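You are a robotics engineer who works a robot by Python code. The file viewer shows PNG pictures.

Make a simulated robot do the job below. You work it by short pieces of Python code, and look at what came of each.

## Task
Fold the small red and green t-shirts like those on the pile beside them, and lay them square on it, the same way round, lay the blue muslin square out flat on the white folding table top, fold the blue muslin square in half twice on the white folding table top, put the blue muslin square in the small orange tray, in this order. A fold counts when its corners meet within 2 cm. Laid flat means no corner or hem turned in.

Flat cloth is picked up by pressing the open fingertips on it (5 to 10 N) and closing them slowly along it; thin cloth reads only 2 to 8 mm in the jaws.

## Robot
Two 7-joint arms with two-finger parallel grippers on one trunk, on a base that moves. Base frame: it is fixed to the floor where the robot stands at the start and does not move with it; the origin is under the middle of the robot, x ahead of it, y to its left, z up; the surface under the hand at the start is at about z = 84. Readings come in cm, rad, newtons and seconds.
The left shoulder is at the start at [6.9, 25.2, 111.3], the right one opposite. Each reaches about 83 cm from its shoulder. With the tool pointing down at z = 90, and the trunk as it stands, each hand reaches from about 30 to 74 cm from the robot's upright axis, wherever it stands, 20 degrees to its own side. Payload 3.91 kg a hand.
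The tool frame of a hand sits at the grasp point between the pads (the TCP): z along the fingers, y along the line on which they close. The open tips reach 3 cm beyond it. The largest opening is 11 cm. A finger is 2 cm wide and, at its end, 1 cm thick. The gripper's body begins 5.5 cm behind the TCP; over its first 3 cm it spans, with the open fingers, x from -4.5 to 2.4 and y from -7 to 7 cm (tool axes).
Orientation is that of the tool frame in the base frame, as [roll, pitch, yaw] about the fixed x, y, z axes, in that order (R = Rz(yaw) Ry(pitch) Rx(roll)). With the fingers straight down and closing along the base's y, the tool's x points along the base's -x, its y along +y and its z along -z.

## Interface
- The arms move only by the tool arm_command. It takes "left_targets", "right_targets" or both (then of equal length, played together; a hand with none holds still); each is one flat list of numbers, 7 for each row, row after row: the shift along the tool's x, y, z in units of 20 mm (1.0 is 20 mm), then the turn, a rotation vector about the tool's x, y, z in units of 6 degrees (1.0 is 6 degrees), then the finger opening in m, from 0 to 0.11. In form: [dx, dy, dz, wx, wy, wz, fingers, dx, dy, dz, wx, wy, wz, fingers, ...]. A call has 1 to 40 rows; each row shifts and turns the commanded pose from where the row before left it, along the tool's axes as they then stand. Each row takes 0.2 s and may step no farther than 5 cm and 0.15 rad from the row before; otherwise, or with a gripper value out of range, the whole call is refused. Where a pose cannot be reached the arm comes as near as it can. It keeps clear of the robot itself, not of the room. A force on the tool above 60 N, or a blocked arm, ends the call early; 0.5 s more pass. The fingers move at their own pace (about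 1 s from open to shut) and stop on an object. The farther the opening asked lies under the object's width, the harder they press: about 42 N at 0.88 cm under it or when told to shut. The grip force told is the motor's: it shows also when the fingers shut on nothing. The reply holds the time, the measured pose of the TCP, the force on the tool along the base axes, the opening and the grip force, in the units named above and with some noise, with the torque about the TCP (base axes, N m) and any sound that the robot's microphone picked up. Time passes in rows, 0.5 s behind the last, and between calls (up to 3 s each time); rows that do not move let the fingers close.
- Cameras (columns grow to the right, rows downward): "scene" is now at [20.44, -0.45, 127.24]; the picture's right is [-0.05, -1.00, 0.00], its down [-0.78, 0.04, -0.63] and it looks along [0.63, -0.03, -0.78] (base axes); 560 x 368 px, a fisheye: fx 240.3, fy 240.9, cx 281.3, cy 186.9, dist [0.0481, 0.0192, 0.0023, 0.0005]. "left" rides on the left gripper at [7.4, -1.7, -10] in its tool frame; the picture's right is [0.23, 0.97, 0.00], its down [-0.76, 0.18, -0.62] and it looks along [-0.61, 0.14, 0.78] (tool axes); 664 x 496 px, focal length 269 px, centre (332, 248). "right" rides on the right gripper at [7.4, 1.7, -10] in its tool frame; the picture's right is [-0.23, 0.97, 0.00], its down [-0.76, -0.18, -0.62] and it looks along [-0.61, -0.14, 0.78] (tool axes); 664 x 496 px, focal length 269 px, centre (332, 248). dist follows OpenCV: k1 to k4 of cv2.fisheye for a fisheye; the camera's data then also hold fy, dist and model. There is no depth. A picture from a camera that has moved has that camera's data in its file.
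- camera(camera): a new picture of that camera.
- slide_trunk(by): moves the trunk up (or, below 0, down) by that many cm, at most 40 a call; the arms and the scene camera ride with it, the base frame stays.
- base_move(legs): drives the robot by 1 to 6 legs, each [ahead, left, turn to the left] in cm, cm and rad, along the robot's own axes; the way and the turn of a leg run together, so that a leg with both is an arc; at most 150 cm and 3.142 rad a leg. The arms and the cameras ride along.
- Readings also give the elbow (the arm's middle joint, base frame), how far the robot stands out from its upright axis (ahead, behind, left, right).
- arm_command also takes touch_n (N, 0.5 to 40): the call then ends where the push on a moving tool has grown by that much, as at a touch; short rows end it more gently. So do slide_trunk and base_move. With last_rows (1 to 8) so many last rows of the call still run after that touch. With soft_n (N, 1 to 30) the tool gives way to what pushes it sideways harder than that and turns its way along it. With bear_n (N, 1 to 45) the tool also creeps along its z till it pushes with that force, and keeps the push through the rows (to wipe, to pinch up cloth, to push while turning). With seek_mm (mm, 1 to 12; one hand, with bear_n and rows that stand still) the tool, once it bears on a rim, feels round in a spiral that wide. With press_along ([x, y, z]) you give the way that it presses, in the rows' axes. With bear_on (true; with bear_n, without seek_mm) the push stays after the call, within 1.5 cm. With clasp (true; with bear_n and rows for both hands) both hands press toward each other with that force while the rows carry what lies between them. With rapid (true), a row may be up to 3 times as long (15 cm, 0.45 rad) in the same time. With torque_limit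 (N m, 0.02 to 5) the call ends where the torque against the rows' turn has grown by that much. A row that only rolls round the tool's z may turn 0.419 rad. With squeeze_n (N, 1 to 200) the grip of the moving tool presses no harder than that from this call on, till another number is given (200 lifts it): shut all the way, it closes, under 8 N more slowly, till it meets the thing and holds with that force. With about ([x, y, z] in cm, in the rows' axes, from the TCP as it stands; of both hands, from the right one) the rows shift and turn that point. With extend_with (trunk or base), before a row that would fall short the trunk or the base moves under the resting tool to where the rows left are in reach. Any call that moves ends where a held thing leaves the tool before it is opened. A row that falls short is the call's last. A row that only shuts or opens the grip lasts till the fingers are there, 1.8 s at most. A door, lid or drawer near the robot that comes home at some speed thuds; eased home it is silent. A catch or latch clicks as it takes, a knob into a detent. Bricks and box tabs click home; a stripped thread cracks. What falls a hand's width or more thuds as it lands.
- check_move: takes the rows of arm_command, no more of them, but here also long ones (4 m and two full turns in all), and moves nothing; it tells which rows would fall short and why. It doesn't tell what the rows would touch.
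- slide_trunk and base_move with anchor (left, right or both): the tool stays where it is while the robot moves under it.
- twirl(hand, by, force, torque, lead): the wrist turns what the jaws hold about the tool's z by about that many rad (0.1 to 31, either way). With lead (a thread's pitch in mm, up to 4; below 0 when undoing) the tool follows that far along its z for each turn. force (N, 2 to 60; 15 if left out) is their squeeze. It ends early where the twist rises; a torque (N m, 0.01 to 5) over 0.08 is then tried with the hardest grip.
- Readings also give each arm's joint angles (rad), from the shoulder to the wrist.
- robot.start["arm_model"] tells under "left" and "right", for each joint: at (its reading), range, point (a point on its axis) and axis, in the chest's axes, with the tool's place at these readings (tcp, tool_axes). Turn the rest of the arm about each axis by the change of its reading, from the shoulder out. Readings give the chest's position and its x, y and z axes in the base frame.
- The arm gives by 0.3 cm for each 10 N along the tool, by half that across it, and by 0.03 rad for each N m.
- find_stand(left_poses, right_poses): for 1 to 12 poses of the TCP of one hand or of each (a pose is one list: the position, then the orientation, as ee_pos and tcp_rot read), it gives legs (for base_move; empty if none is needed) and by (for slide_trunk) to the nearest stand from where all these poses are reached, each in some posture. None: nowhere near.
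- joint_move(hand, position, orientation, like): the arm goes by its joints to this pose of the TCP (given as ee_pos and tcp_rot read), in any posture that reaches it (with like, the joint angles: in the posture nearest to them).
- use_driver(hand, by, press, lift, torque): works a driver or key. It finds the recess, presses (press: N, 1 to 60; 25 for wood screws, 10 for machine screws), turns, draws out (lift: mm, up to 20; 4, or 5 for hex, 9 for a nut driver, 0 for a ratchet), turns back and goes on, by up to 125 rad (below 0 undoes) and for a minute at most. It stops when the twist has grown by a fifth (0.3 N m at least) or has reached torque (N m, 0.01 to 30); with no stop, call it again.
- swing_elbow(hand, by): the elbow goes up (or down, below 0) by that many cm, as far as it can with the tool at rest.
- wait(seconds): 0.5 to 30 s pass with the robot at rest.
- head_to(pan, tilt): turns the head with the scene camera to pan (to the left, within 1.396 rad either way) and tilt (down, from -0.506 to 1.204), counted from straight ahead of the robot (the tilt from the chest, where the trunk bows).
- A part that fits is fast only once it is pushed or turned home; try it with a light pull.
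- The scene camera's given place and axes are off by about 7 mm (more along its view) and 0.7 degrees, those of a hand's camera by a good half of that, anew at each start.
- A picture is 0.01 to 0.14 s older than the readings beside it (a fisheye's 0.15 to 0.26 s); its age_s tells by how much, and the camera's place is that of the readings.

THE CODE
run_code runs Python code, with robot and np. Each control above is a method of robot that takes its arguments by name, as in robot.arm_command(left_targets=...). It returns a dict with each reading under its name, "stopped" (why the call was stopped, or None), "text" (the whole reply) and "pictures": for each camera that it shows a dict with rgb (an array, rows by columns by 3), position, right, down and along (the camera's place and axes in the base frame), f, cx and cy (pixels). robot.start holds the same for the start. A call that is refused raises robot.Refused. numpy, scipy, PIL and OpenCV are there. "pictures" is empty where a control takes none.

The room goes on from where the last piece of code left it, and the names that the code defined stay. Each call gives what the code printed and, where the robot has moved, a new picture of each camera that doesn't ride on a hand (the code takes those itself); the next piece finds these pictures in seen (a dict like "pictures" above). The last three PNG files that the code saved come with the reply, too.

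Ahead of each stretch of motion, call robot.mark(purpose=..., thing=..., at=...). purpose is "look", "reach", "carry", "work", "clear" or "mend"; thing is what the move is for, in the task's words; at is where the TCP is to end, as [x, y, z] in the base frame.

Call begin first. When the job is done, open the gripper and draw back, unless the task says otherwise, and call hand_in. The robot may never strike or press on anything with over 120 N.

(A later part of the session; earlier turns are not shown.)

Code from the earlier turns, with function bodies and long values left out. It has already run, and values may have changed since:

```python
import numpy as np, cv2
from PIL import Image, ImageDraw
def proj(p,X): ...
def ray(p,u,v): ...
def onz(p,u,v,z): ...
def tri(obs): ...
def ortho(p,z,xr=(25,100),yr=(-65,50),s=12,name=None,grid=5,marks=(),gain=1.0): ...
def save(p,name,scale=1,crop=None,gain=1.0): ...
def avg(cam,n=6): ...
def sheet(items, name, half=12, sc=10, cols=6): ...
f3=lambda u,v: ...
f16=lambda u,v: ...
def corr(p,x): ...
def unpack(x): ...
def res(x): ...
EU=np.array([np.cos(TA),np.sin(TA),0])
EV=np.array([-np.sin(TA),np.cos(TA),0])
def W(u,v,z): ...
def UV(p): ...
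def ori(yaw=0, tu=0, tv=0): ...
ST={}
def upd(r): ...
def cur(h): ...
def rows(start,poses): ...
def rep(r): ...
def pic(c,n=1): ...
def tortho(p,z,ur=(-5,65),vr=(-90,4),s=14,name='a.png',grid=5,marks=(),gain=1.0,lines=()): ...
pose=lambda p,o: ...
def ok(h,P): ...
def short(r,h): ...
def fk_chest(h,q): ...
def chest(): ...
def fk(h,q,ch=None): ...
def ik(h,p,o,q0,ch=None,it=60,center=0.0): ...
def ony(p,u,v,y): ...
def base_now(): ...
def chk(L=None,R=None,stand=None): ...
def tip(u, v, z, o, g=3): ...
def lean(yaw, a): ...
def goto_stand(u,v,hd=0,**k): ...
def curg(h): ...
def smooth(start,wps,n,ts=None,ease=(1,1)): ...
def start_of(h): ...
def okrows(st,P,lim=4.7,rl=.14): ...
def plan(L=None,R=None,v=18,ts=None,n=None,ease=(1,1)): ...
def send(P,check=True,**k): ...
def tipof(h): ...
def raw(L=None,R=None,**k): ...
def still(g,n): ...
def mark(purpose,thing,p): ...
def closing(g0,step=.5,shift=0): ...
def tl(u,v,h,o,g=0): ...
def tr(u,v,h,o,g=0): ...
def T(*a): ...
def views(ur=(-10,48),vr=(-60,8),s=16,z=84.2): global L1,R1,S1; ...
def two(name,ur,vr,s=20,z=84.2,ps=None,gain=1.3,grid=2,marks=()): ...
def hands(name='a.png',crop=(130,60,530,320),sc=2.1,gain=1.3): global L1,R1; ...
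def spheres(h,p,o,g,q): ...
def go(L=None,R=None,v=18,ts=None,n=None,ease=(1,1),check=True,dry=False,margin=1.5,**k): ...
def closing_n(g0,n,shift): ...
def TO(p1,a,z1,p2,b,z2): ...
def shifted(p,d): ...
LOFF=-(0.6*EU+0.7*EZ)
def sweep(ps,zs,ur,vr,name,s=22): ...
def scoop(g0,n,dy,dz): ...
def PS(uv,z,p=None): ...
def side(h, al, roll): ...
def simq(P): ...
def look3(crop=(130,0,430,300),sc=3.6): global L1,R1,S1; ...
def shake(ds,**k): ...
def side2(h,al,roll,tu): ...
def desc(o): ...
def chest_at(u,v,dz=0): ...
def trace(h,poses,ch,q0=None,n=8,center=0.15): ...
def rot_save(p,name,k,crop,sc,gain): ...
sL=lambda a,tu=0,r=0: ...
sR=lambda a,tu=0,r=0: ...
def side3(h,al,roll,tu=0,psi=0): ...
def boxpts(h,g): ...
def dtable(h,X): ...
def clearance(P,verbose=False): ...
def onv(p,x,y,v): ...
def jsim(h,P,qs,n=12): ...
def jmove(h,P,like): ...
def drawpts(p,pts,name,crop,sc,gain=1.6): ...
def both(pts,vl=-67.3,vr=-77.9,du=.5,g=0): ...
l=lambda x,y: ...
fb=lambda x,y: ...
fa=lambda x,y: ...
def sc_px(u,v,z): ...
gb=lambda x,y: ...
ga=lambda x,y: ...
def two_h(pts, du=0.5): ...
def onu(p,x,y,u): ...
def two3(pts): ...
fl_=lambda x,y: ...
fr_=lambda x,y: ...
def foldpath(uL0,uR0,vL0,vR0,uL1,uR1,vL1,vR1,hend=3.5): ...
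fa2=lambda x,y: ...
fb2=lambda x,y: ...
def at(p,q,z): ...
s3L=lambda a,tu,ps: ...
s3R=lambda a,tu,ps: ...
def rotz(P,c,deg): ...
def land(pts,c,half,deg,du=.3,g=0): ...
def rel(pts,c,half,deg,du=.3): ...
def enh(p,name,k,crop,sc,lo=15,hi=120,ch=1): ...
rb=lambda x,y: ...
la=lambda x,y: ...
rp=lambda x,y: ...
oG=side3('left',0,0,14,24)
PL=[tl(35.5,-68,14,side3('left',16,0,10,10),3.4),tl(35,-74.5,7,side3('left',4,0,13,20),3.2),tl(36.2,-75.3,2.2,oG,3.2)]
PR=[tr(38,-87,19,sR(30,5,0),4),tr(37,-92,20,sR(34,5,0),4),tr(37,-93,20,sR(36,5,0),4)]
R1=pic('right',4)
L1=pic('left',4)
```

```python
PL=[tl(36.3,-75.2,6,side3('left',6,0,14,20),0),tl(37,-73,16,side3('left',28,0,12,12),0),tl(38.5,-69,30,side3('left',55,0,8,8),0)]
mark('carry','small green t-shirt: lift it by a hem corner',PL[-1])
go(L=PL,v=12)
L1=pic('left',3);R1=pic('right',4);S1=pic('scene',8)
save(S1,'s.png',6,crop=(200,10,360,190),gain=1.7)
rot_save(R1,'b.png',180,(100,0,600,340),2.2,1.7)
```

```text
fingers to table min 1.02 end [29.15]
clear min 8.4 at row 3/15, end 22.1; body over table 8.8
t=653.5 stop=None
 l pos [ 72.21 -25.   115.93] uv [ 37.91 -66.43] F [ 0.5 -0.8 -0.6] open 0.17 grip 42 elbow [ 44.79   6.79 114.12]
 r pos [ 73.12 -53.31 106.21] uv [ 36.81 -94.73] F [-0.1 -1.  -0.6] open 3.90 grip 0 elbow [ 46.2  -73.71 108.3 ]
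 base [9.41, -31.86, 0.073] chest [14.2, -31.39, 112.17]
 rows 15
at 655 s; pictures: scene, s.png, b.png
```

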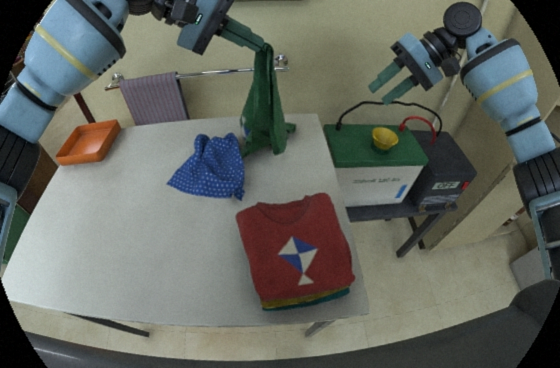

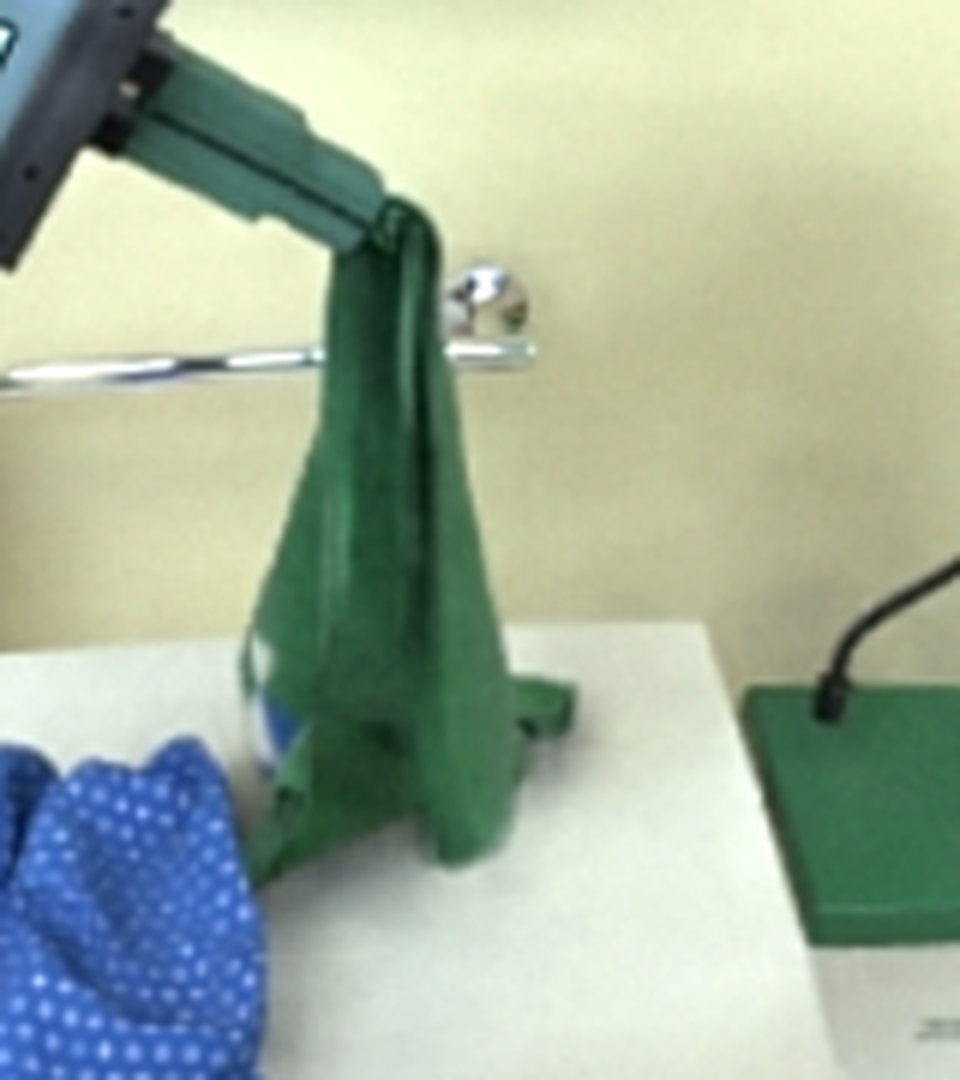

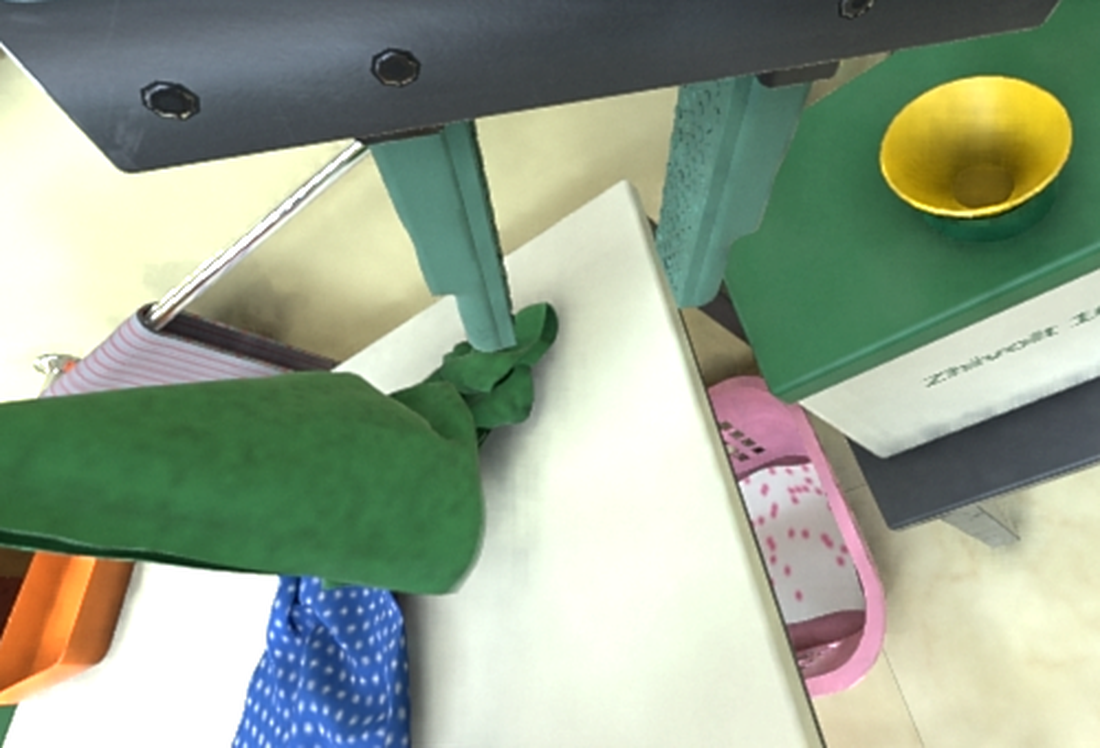

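```python
rq=lambda x,y:(600-x/2.2,340-y/2.2); sq=lambda x,y:(200+x/6,10+y/6)
print(T((R1,*rq(445,593)),(S1,*sq(445,866))),T((R1,*rq(483,520)),(S1,*sq(515,810))),T((R1,*rq(335,587)),(S1,*sq(420,800))))
print(tipof('left'))
R1=pic('right',10);enh(R1,'b.png',180,(360,40,600,200),4.5,10,110)
S1=pic('scene',16);enh(S1,'s.png',0,(232,35,302,165),8,15,110)
L1=pic('left',4);rot_save(L1,'a.png',-90,(150,60,560,330),2.6,2.0)
```

```text
(array([ 35.77, -71.24,  88.63]), array([0.22, 0.22])) (array([ 38.53, -74.26,  88.77]), array([0.08, 0.08])) (array([ 35.64, -70.  ,  93.5 ]), array([1.29, 1.29]))
[ 38.5  -68.84 114.24]
at 655 s; pictures: b.png, s.png, a.png
```

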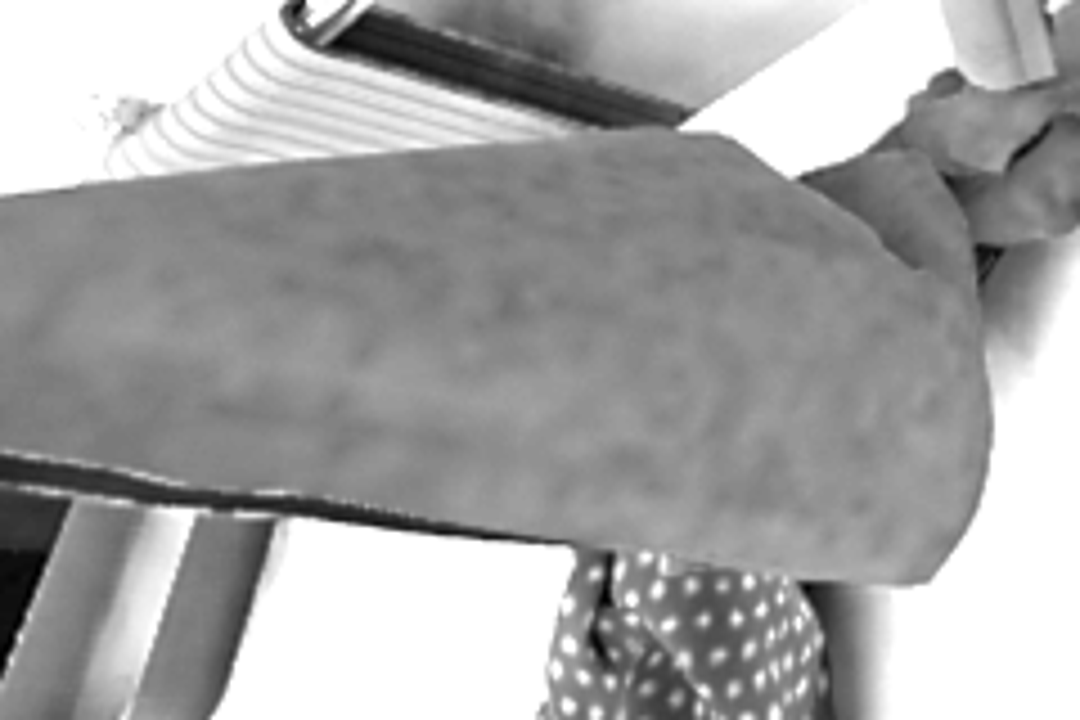

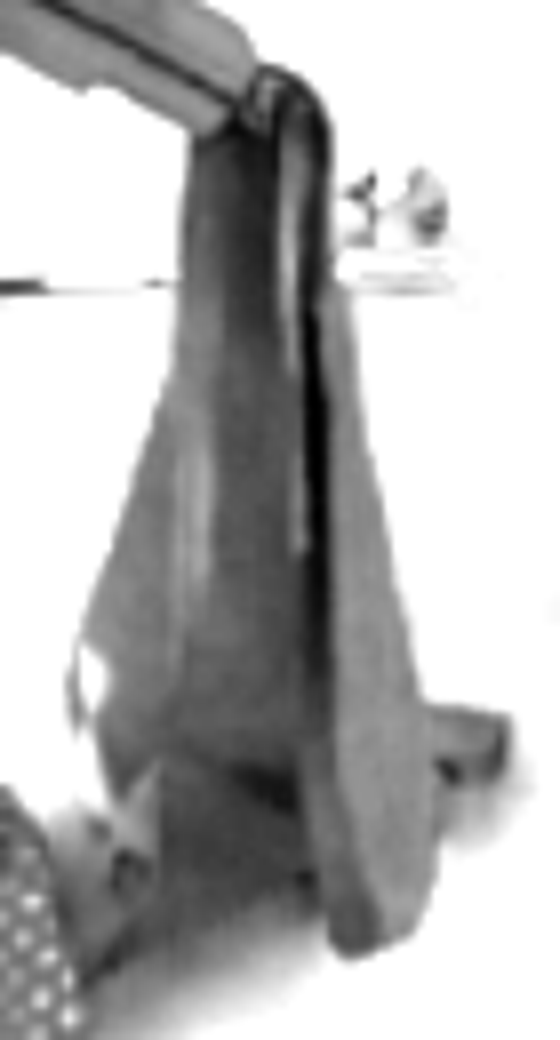

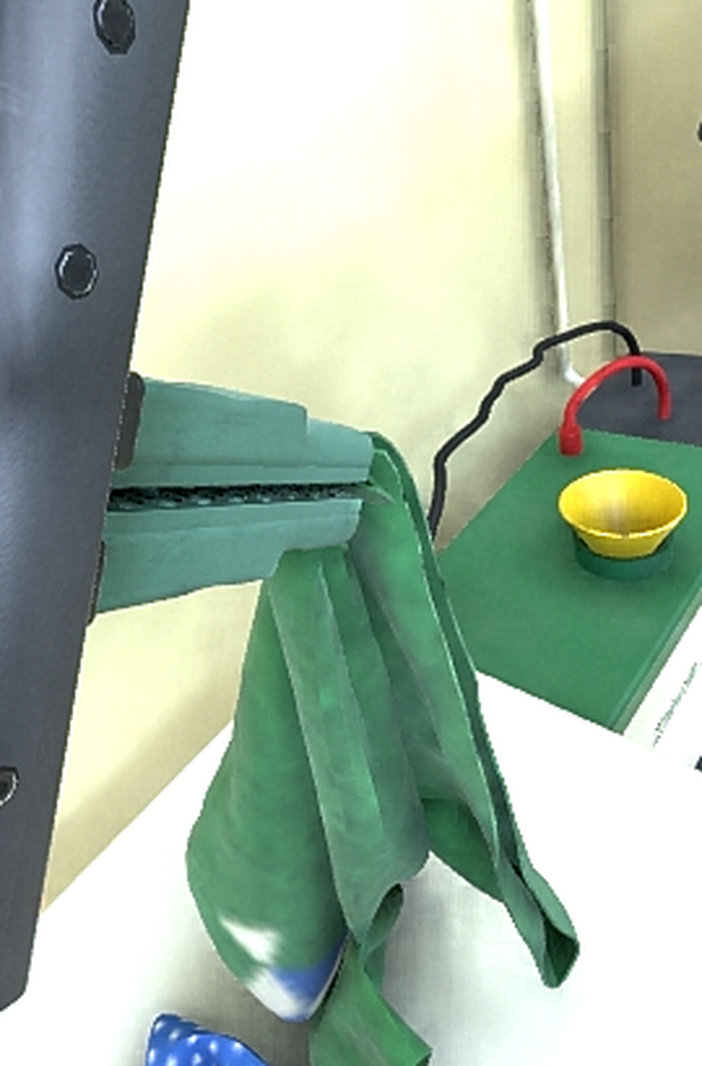

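```python
PL=[tl(38,-69.5,40,side3('left',70,10,5,22),0),tl(35,-68.5,51,side3('left',84,20,0,44),0)]
PR=[tr(28,-88,21,side3('right',55,-30,5,25),5),tr(22,-80,23,side3('right',85,-75,0,55),6)]
print(desc(PL[-1][1]),desc(PR[-1][1]))
go(L=PL,R=PR,v=12,dry=True)
```

```text
x[-0.65 -0.68  0.34] y[-0.31 -0.17 -0.93] z[ 0.69 -0.72 -0.1 ] x[-0.22  0.16 -0.96] y[-0.54  0.8   0.26] z[ 0.82  0.57 -0.09]
fingers to table min 18.90 end [49.59 21.11]
clear min 22.0 at row 2/15, end 25.7; body over table 13.8
  right hand would fall short: row 12, 13, 14, 15 (row 12: joint 4 at its end (1 is at the shoulder); short by 0.4 cm and 0.017 rad; the last pose is in reach with the trunk moved by 10.0 cm; with extend_with the robot looks for a place from which the rows are i
at 655 s; pictures: scene
```

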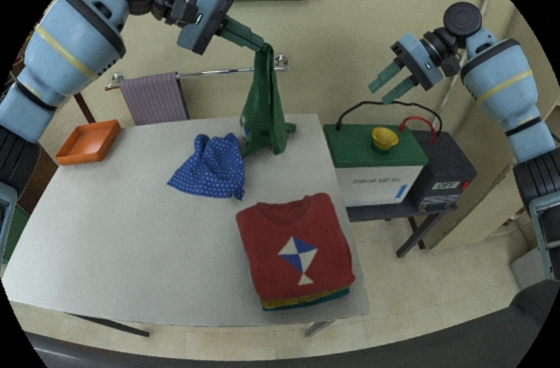

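```python
PR=[tr(32,-89,21,side3('right',52,-15,5,12),5),tr(28,-84,23,side3('right',72,-30,0,24),6)]
mark('carry','small green t-shirt: lift it clear of the table',PL[-1])
go(L=PL,R=PR,v=11)
L1=pic('left',3);R1=pic('right',4);S1=pic('scene',8)
save(S1,'s.png',6,crop=(200,0,360,180),gain=1.7)
rot_save(R1,'b.png',90,(100,0,600,340),2.2,1.7)
rot_save(L1,'a.png',-90,(150,60,660,330),2.2,2.0)
```

```text
fingers to table min 18.86 end [49.59 19.33]
clear min 22.1 at row 1/12, end 26.6; body over table 20.7
t=657.6 stop=None
 l pos [ 67.3  -25.43 135.78] uv [ 32.98 -66.51] F [ 0.3 -1.6 -1.2] open 0.17 grip 42 elbow [ 40.11  11.1  123.31]
 r pos [ 62.67 -45.96 107.75] uv [ 26.91 -86.66] F [ 0.1 -1.2 -0.7] open 6.10 grip 0 elbow [ 36.3  -81.62  99.6 ]
 base [9.42, -31.86, 0.073] chest [14.16, -31.42, 112.36]
 rows 12
at 659 s; pictures: scene, s.png, b.png, a.png
```

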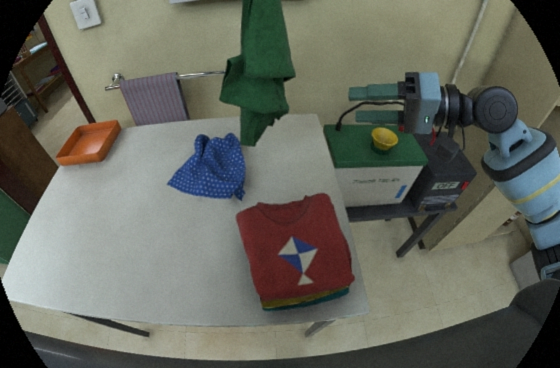

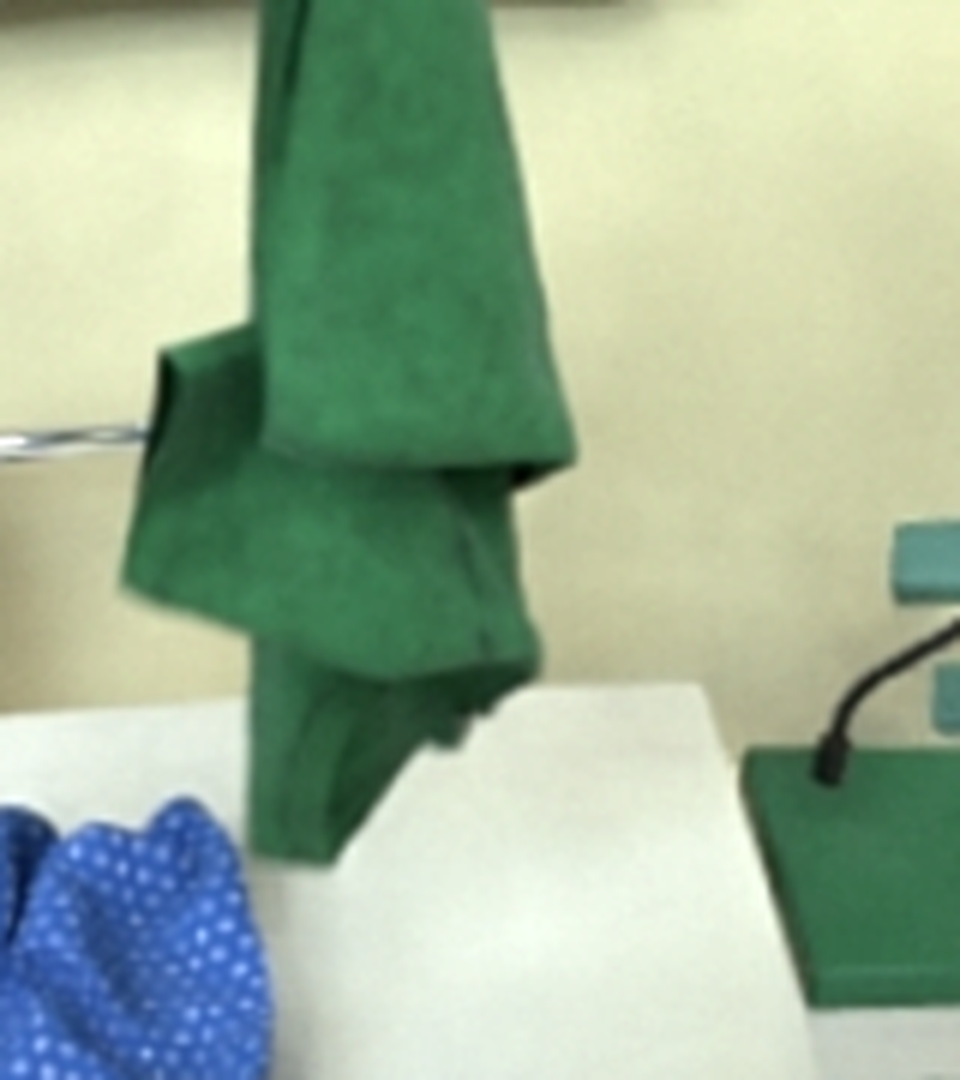

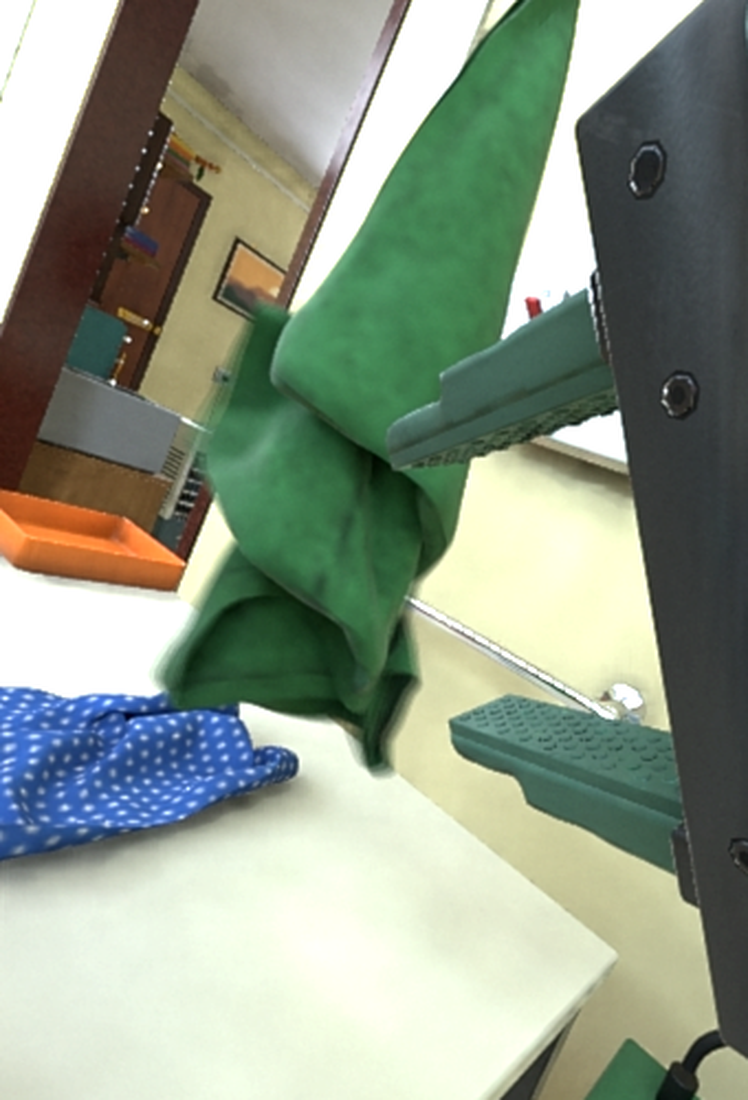

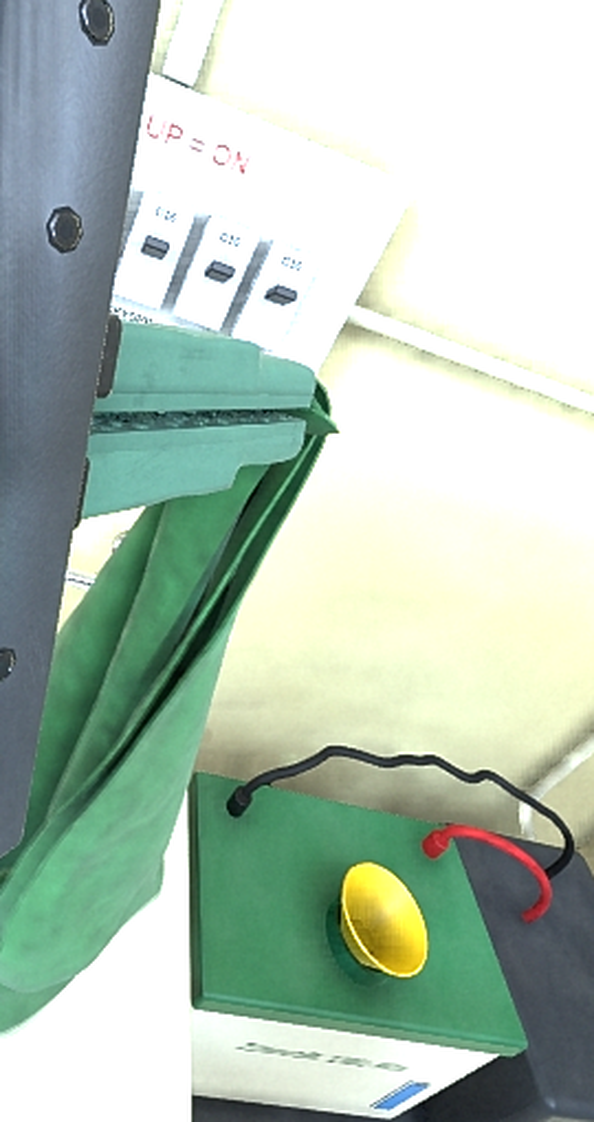

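```python
for i in range(3):
    A=pic('right',1);B=pic('right',1);print(np.abs(A['rgb'].astype(float)-B['rgb']).mean())
R1=pic('right',3);S1=pic('scene',8);L1=pic('left',2)
enh(S1,'s.png',0,(205,0,315,155),7,15,110)
enh(R1,'b.png',90,(220,50,560,260),3.2,15,125)
```

```text
6.9183295682730925
1.901382748736883
1.4733642230211168
at 663 s; pictures: s.png, b.png
```

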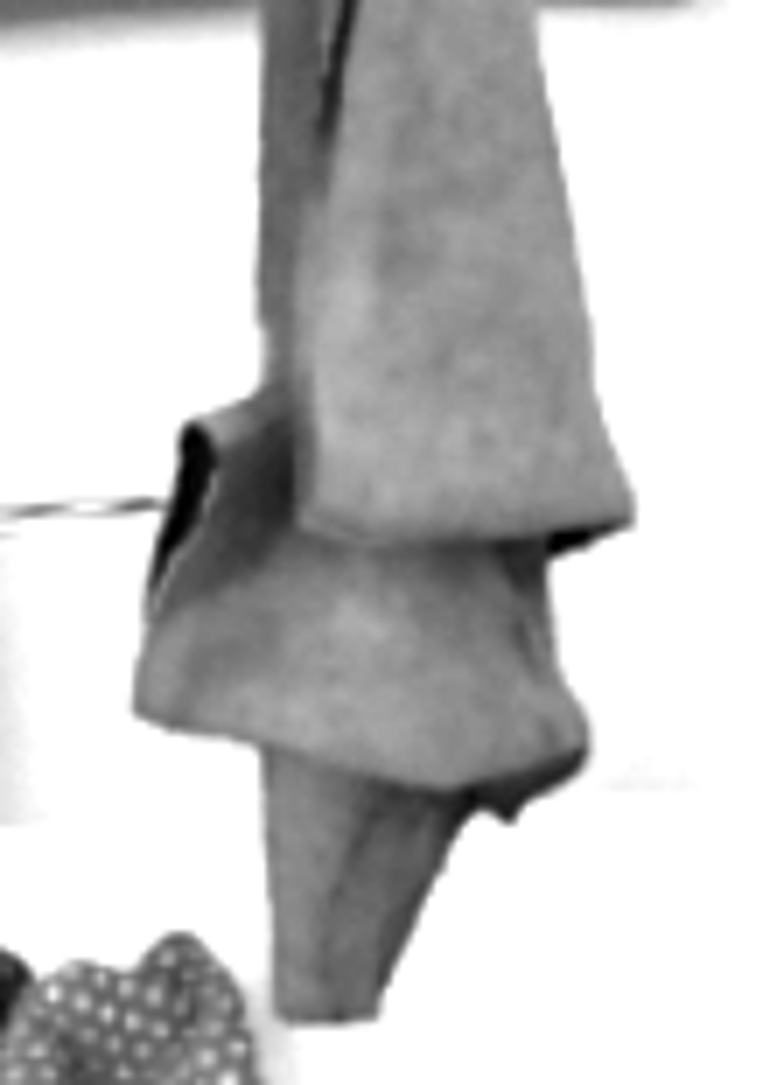

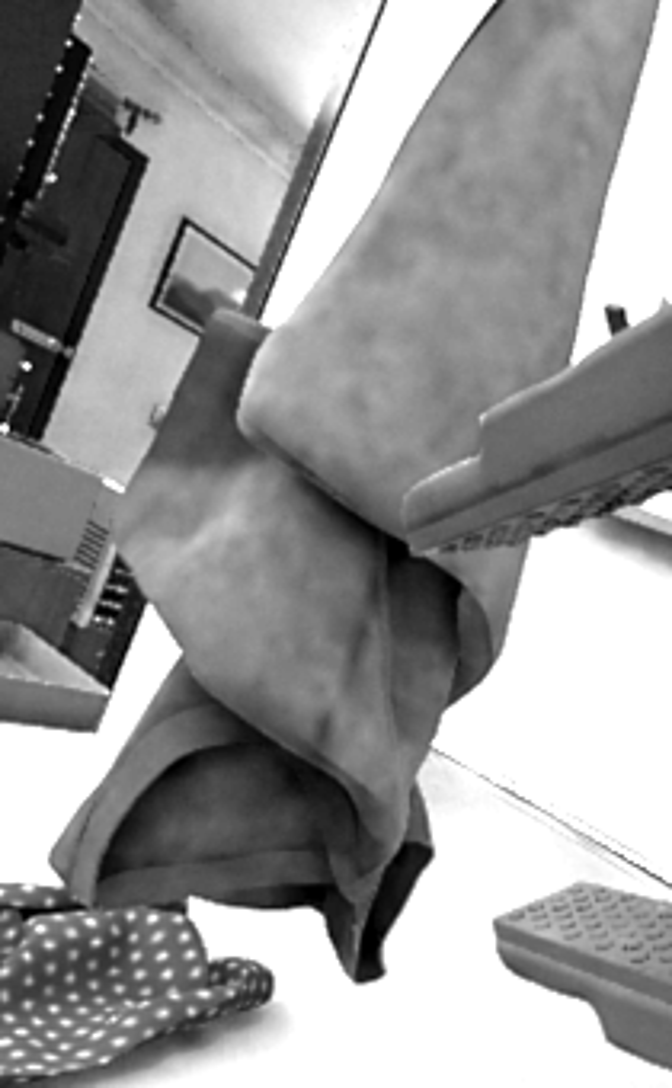

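```python
sq=lambda x,y:(205+x/7,y/7); rq=lambda x,y:(220+(1088-y)/3.2,50+x/3.2)
Ss=shifted(S1,.4*EU-.3*EV)
for nm,a,b in(('corner',(300,522),(243,432)),('corner b',(350,540),(262,450)),('fold',(635,520),(497,660)),('cuff top',(195,422),(218,310)),('cuff low',(135,712),(115,530)),('sh',(455,792),(190,672)),('hsp',(378,1018),(55,868)),('r',(588,752),(400,850)),('low',(510,822),(370,980))):
    print(nm,T((Ss,*sq(*a)),(R1,*rq(*b))))
# epipolar line of the corner in the right picture
d=ray(Ss,*sq(300,522));o=Ss['position']
pts=[(o+d*t,(255,0,0)) for t in np.arange(34,52,1.)]
print([np.round(np.r_[UV(p),p[2]-83.7],1) for p,_ in pts[::4]])
drawpts(R1,pts,'b.png',(330,60,520,240),5,1.6);Image.open('b.png').rotate(90,expand=True).save('b.png')
```

```text
corner (array([ 31.68, -67.35, 110.47]), array([0.1, 0.1]))
corner b (array([ 31.65, -68.5 , 110.08]), array([0.01, 0.01]))
fold (array([ 36.98, -75.66, 107.51]), array([0.42, 0.42]))
cuff top (array([ 30.76, -65.35, 113.48]), array([0.04, 0.04]))
cuff low (array([ 31.48, -62.99, 105.88]), array([0.02, 0.02]))
sh (array([ 30.65, -70.75, 103.58]), array([0.02, 0.02]))
hsp (array([ 30.49, -68.46,  96.34]), array([0.04, 0.04]))
r (array([ 37.13, -74.76, 100.34]), array([0.18, 0.18]))
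low (array([ 41.17, -72.75,  94.43]), array([0.77, 0.77]))
[array([ 26.1, -67.8,  29.4]), array([ 29.7, -67.5,  27.8]), array([ 33.4, -67.3,  26.1]), array([ 37. , -67. ,  24.5]), array([ 40.6, -66.8,  22.8])]
at 663 s; pictures: b.png
```

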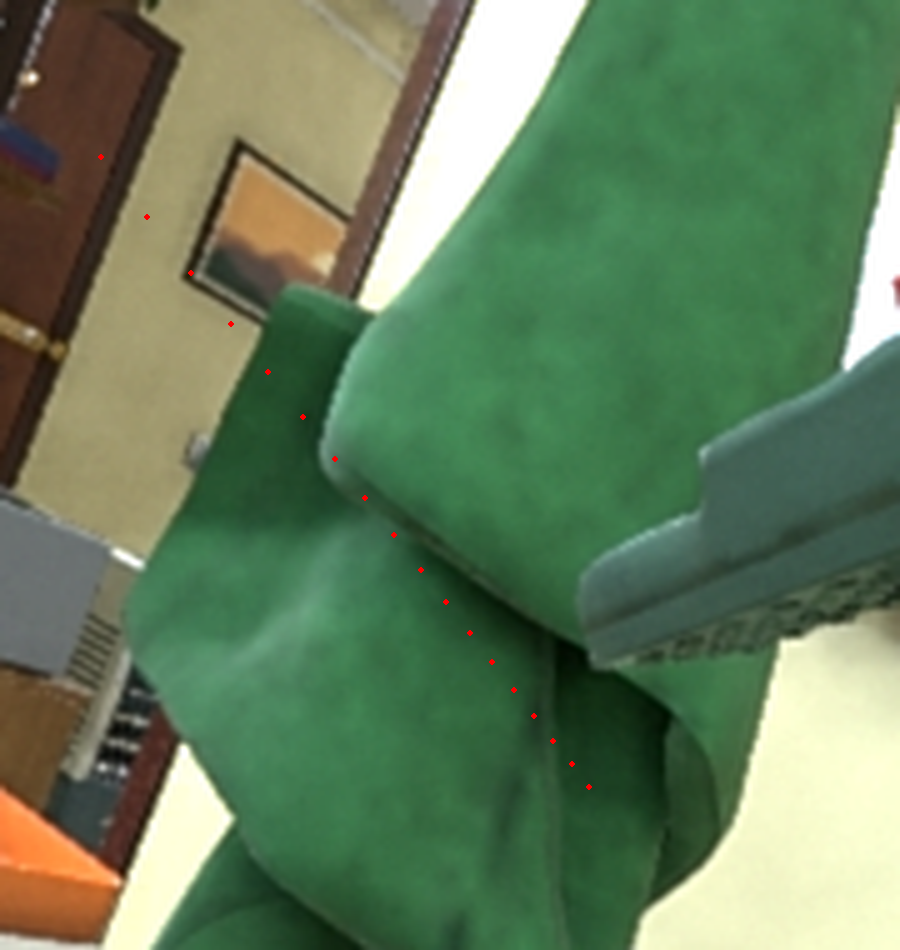

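```python
robot.mark(purpose='carry',thing='small green t-shirt: to the free table top',at=[float(x) for x in W(33,-30,135)])
goto_stand(-28,-29)
PL=[tl(33,-29.5,42,side3('left',74,14,3,34),0),tl(28.5,-31,35,side3('left',64,6,6,22),0),tl(25,-32.5,31.5,side3('left',58,0,8,14),0)]
PR=[tr(24,-46,20,side3('right',66,-35,2,26),6),tr(22,-47,17,side3('right',60,-35,4,28),6),tr(21,-47,15,side3('right',56,-35,6,30),6)]
go(L=PL,R=PR,v=9)
robot.wait(seconds=1.0)
L1=pic('left',3);R1=pic('right',4);S1=pic('scene',8)
save(S1,'s.png',5,crop=(200,30,380,240),gain=1.7)
rot_save(R1,'b.png',90,(100,0,660,340),2.0,1.7)
rot_save(L1,'a.png',-90,(150,30,660,330),2.2,2.0)
```

```text
t=667.0 stop=None
 l pos [ 61.93  14.07 135.79] uv [ 30.43 -26.73] F [ 0.2 -1.5 -1.2] open 0.17 grip 42 elbow [ 34.9   50.68 123.31]
 r pos [ 57.06  -6.47 107.73] uv [ 24.11 -46.87] F [-0.2 -1.3 -0.6] open 6.10 grip 0 elbow [ 30.49 -42.    99.59]
 base [3.45, 8.19, 0.064] chest [8.67, 8.37, 112.35]
stand [-28.32 -28.44] -0.4030701111627317
fingers to table min 12.08 end [30.62 12.08]
clear min 17.9 at row 15/15, end 17.9; body over table 10.2
t=670.8 stop=None
 l pos [ 55.87  10.22 117.56] uv [ 24.11 -30.14] F [ 0.2 -0.7 -0.5] open 0.17 grip 42 elbow [ 36.6   51.1  117.21]
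 r pos [ 52.69  -8.96 100.39] uv [ 19.58 -49.04] F [-0.4 -0.9 -0.6] open 6.10 grip 0 elbow [ 26.19 -45.4  101.6 ]
 base [3.45, 8.2, 0.064] chest [8.7, 8.36, 112.28]
 rows 15
at 673 s; pictures: scene, s.png, b.png, a.png
```

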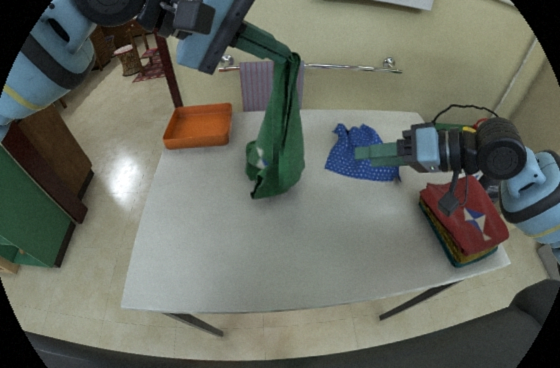

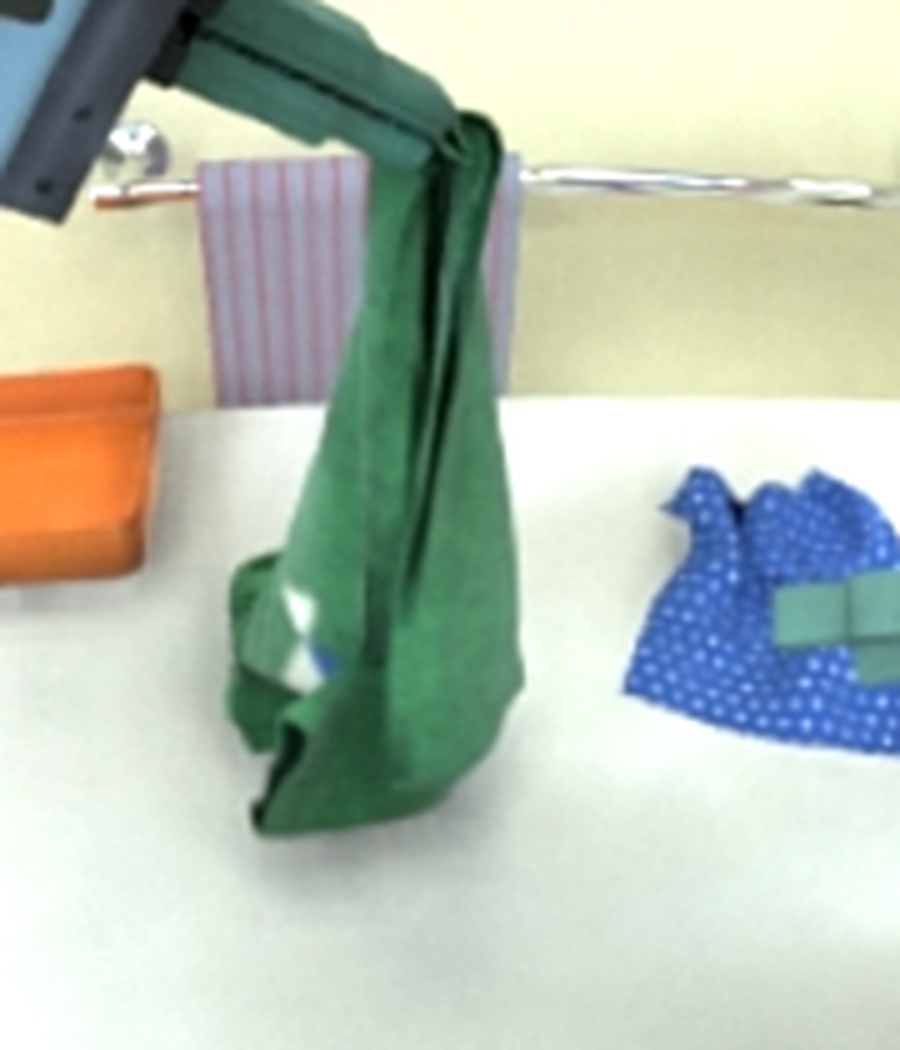

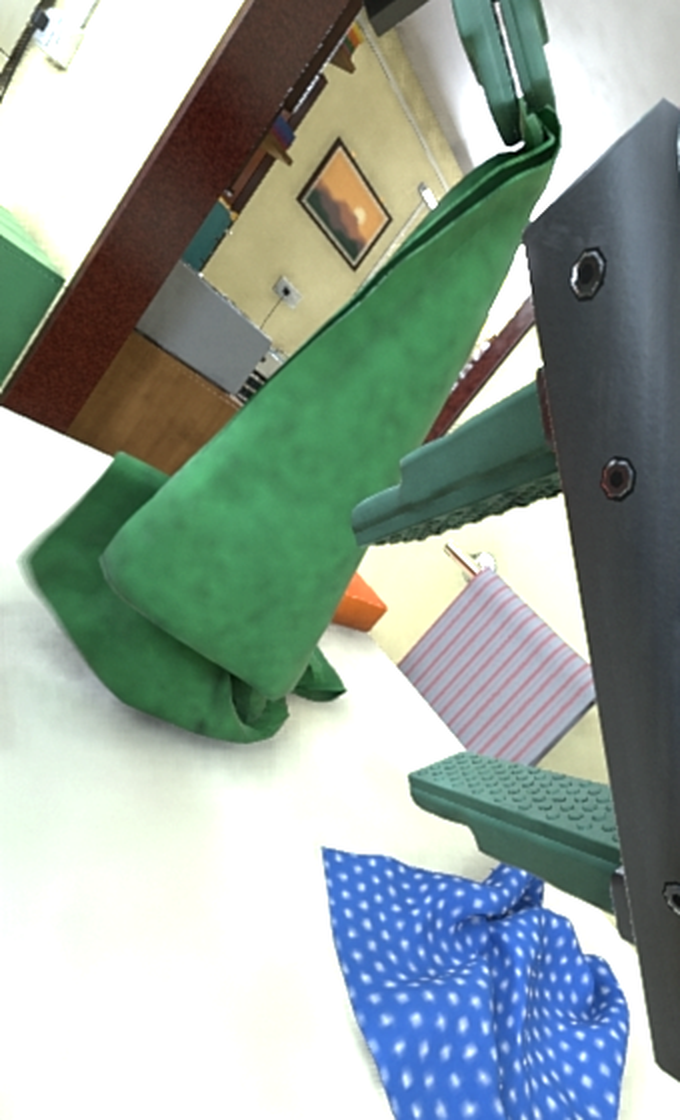

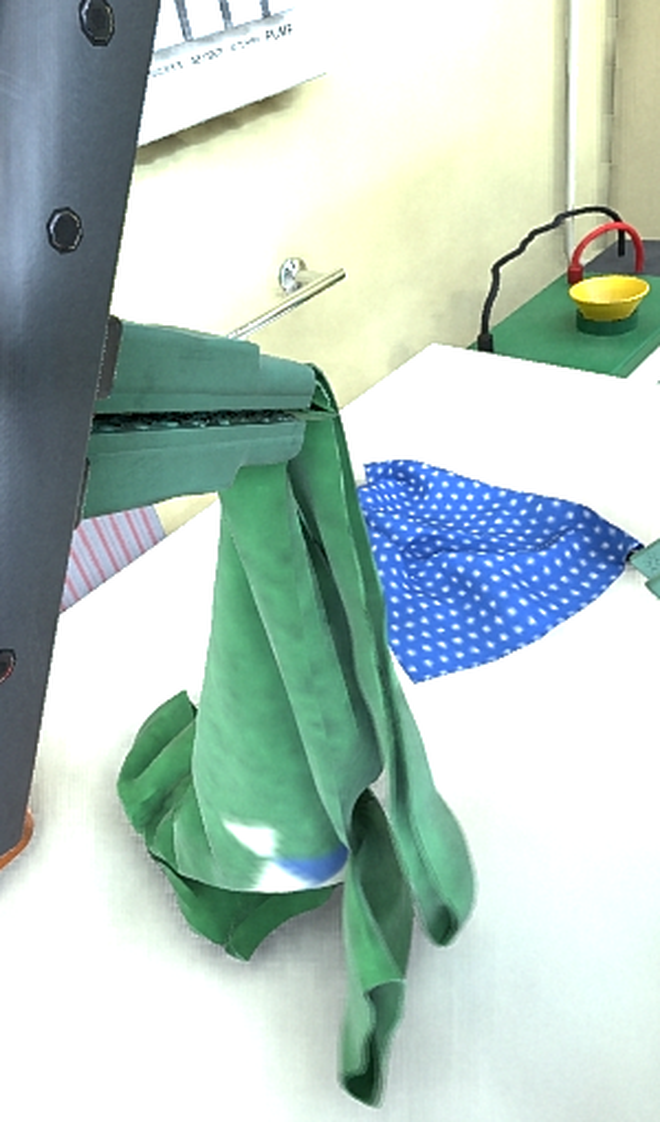

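```python
L1=pic('left',4);R1=pic('right',4);S1=pic('scene',8)
enh(L1,'a.png',-90,(470,60,660,230),5,15,135)
enh(R1,'b.png',90,(280,0,470,190),5,15,135)
enh(S1,'s.png',0,(240,135,315,205),12,15,110)
```

```text
at 674 s; pictures: a.png, b.png, s.png
```

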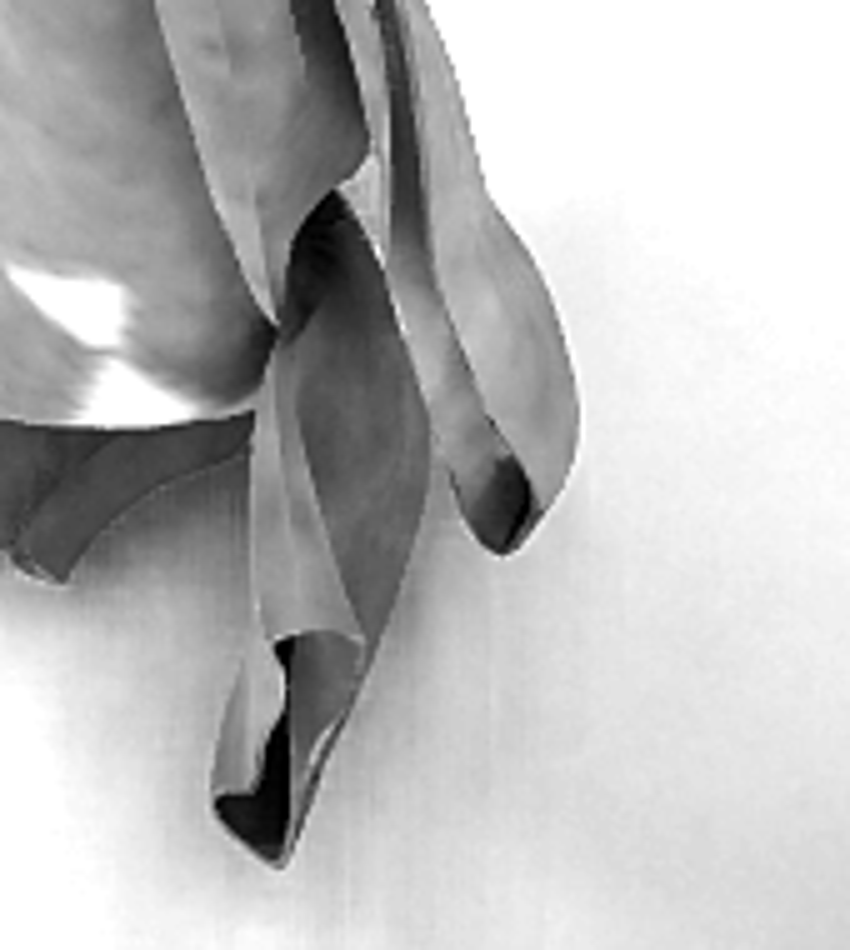

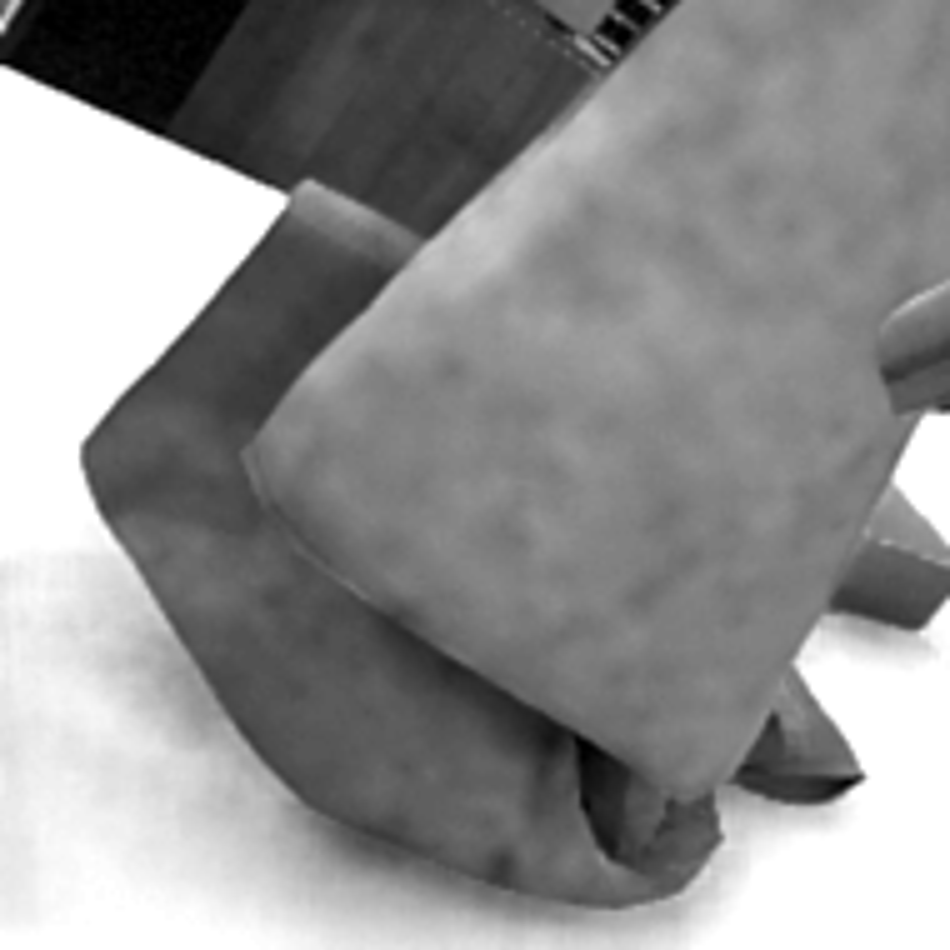

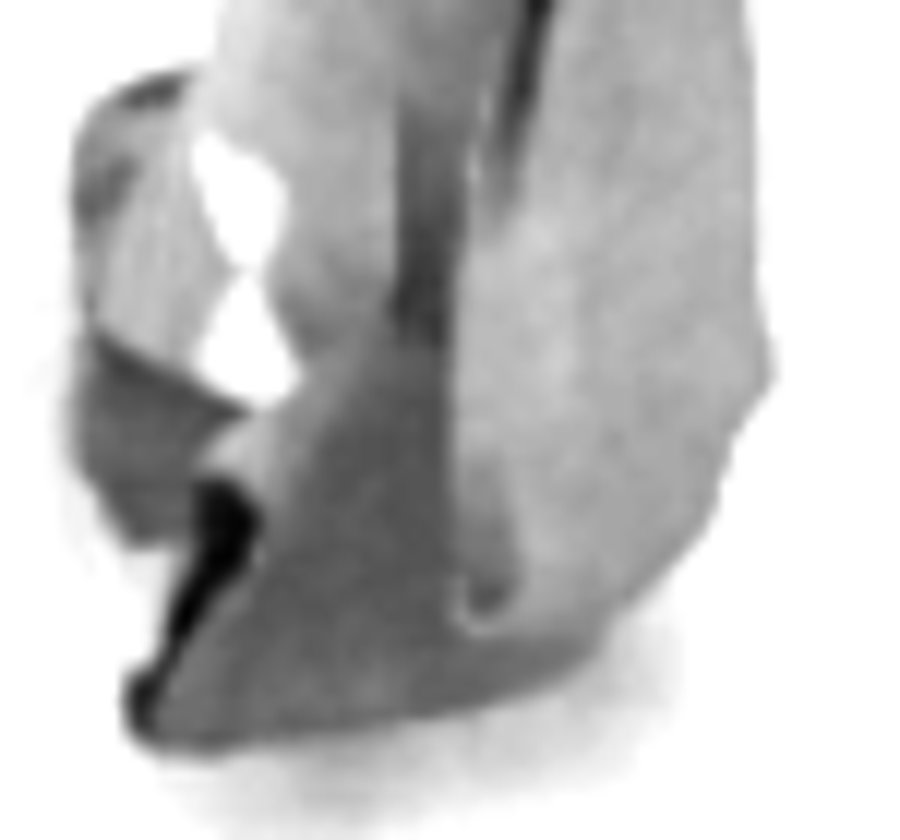

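```python
lq=lambda x,y:(470+y/5,60+(850-x)/5); rq=lambda x,y:(280+(950-y)/5,x/5); sq=lambda x,y:(240+x/12,135+y/12)
Ss=shifted(S1,.4*EU-.3*EV);Ls1=shifted(L1,LOFF)
print('corner',T((Ls1,*lq(503,553)),(R1,*rq(246,455))),T((Ss,*sq(482,632)),(R1,*rq(246,455))),T((Ss,*sq(482,632)),(Ls1,*lq(503,553))))
print('seam2',T((Ls1,*lq(578,420)),(R1,*rq(380,612))),T((Ss,*sq(640,590)),(R1,*rq(380,612))))
print('fold',T((Ss,*sq(775,375)),(R1,*rq(690,797))))
print('cuff top',T((Ls1,*lq(320,635)),(R1,*rq(308,182))),T((Ss,*sq(215,460)),(R1,*rq(308,182))))
print('cuff low',T((Ls1,*lq(280,868)),(R1,*rq(82,455))))
print('sl low',T((Ls1,*lq(428,440)),(R1,*rq(310,805))))
print(tipof('left'),tipof('right'),ST['right_joint angles'])
```

```text
corner (array([ 21.47, -32.01,  90.76]), array([0.07, 0.07])) (array([ 21.29, -32.34,  91.  ]), array([0.11, 0.11])) (array([ 21.62, -32.23,  90.66]), array([0.17, 0.17]))
seam2 (array([ 22.28, -35.06,  90.21]), array([0.4, 0.4])) (array([ 22.73, -35.09,  90.25]), array([0.01, 0.01]))
fold (array([ 28.22, -38.2 ,  89.43]), array([0.04, 0.04]))
cuff top (array([ 21.86, -28.34,  94.32]), array([0.02, 0.02])) (array([ 22.08, -28.28,  94.42]), array([0.19, 0.19]))
cuff low (array([ 22.41, -26.38,  86.62]), array([0.08, 0.08]))
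sl low (array([ 25.07, -33.88,  84.66]), array([0.12, 0.12]))
[ 24.95 -32.55 115.98] [ 20.97 -46.98  98.72] [1.239, 1.147, -0.613, 2.244, 1.492, -0.915, 0.756]
at 674 s; pictures: none, as the robot has not moved
```

```python
def fw(yaw,a): return lean(yaw,a)
PL=[tl(25.5,-32.5,33.5,side3('left',58,0,4,45),0),tl(26,-32.5,35,side3('left',58,0,0,78),0)]
PR=[tr(14,-43,15,side3('right',58,-62,2,55),5),tr(12,-36,14.5,fw(-2,62),4)]
print(desc(PL[-1][1]),desc(PR[0][1]),desc(PR[-1][1]))
go(L=PL,R=PR,v=9,dry=True)
```

```text
x[-0.21 -0.98  0.  ] y[-0.52  0.11 -0.85] z[ 0.83 -0.18 -0.53] x[-0.64  0.09 -0.76] y[-0.31  0.88  0.37] z[ 0.71  0.47 -0.53] x[-0.47  0.02 -0.88] y[0.03 1.   0.  ] z[ 0.88 -0.03 -0.47]
fingers to table min 12.06 end [34.25 13.72]
clear min 11.2 at row 15/15, end 11.2; body over table 4.9
  right hand would fall short: row 4, 5, 6, 7, 8, 9, 10, 11, 12, 13, 14, 15 (row 4: joint 4 at its end (1 is at the shoulder); short by 0.4 cm and 0.017 rad; the last pose is in reach with the trunk moved by 10.0 cm; with extend_with the robot looks for a place
at 674 s; pictures: scene
```

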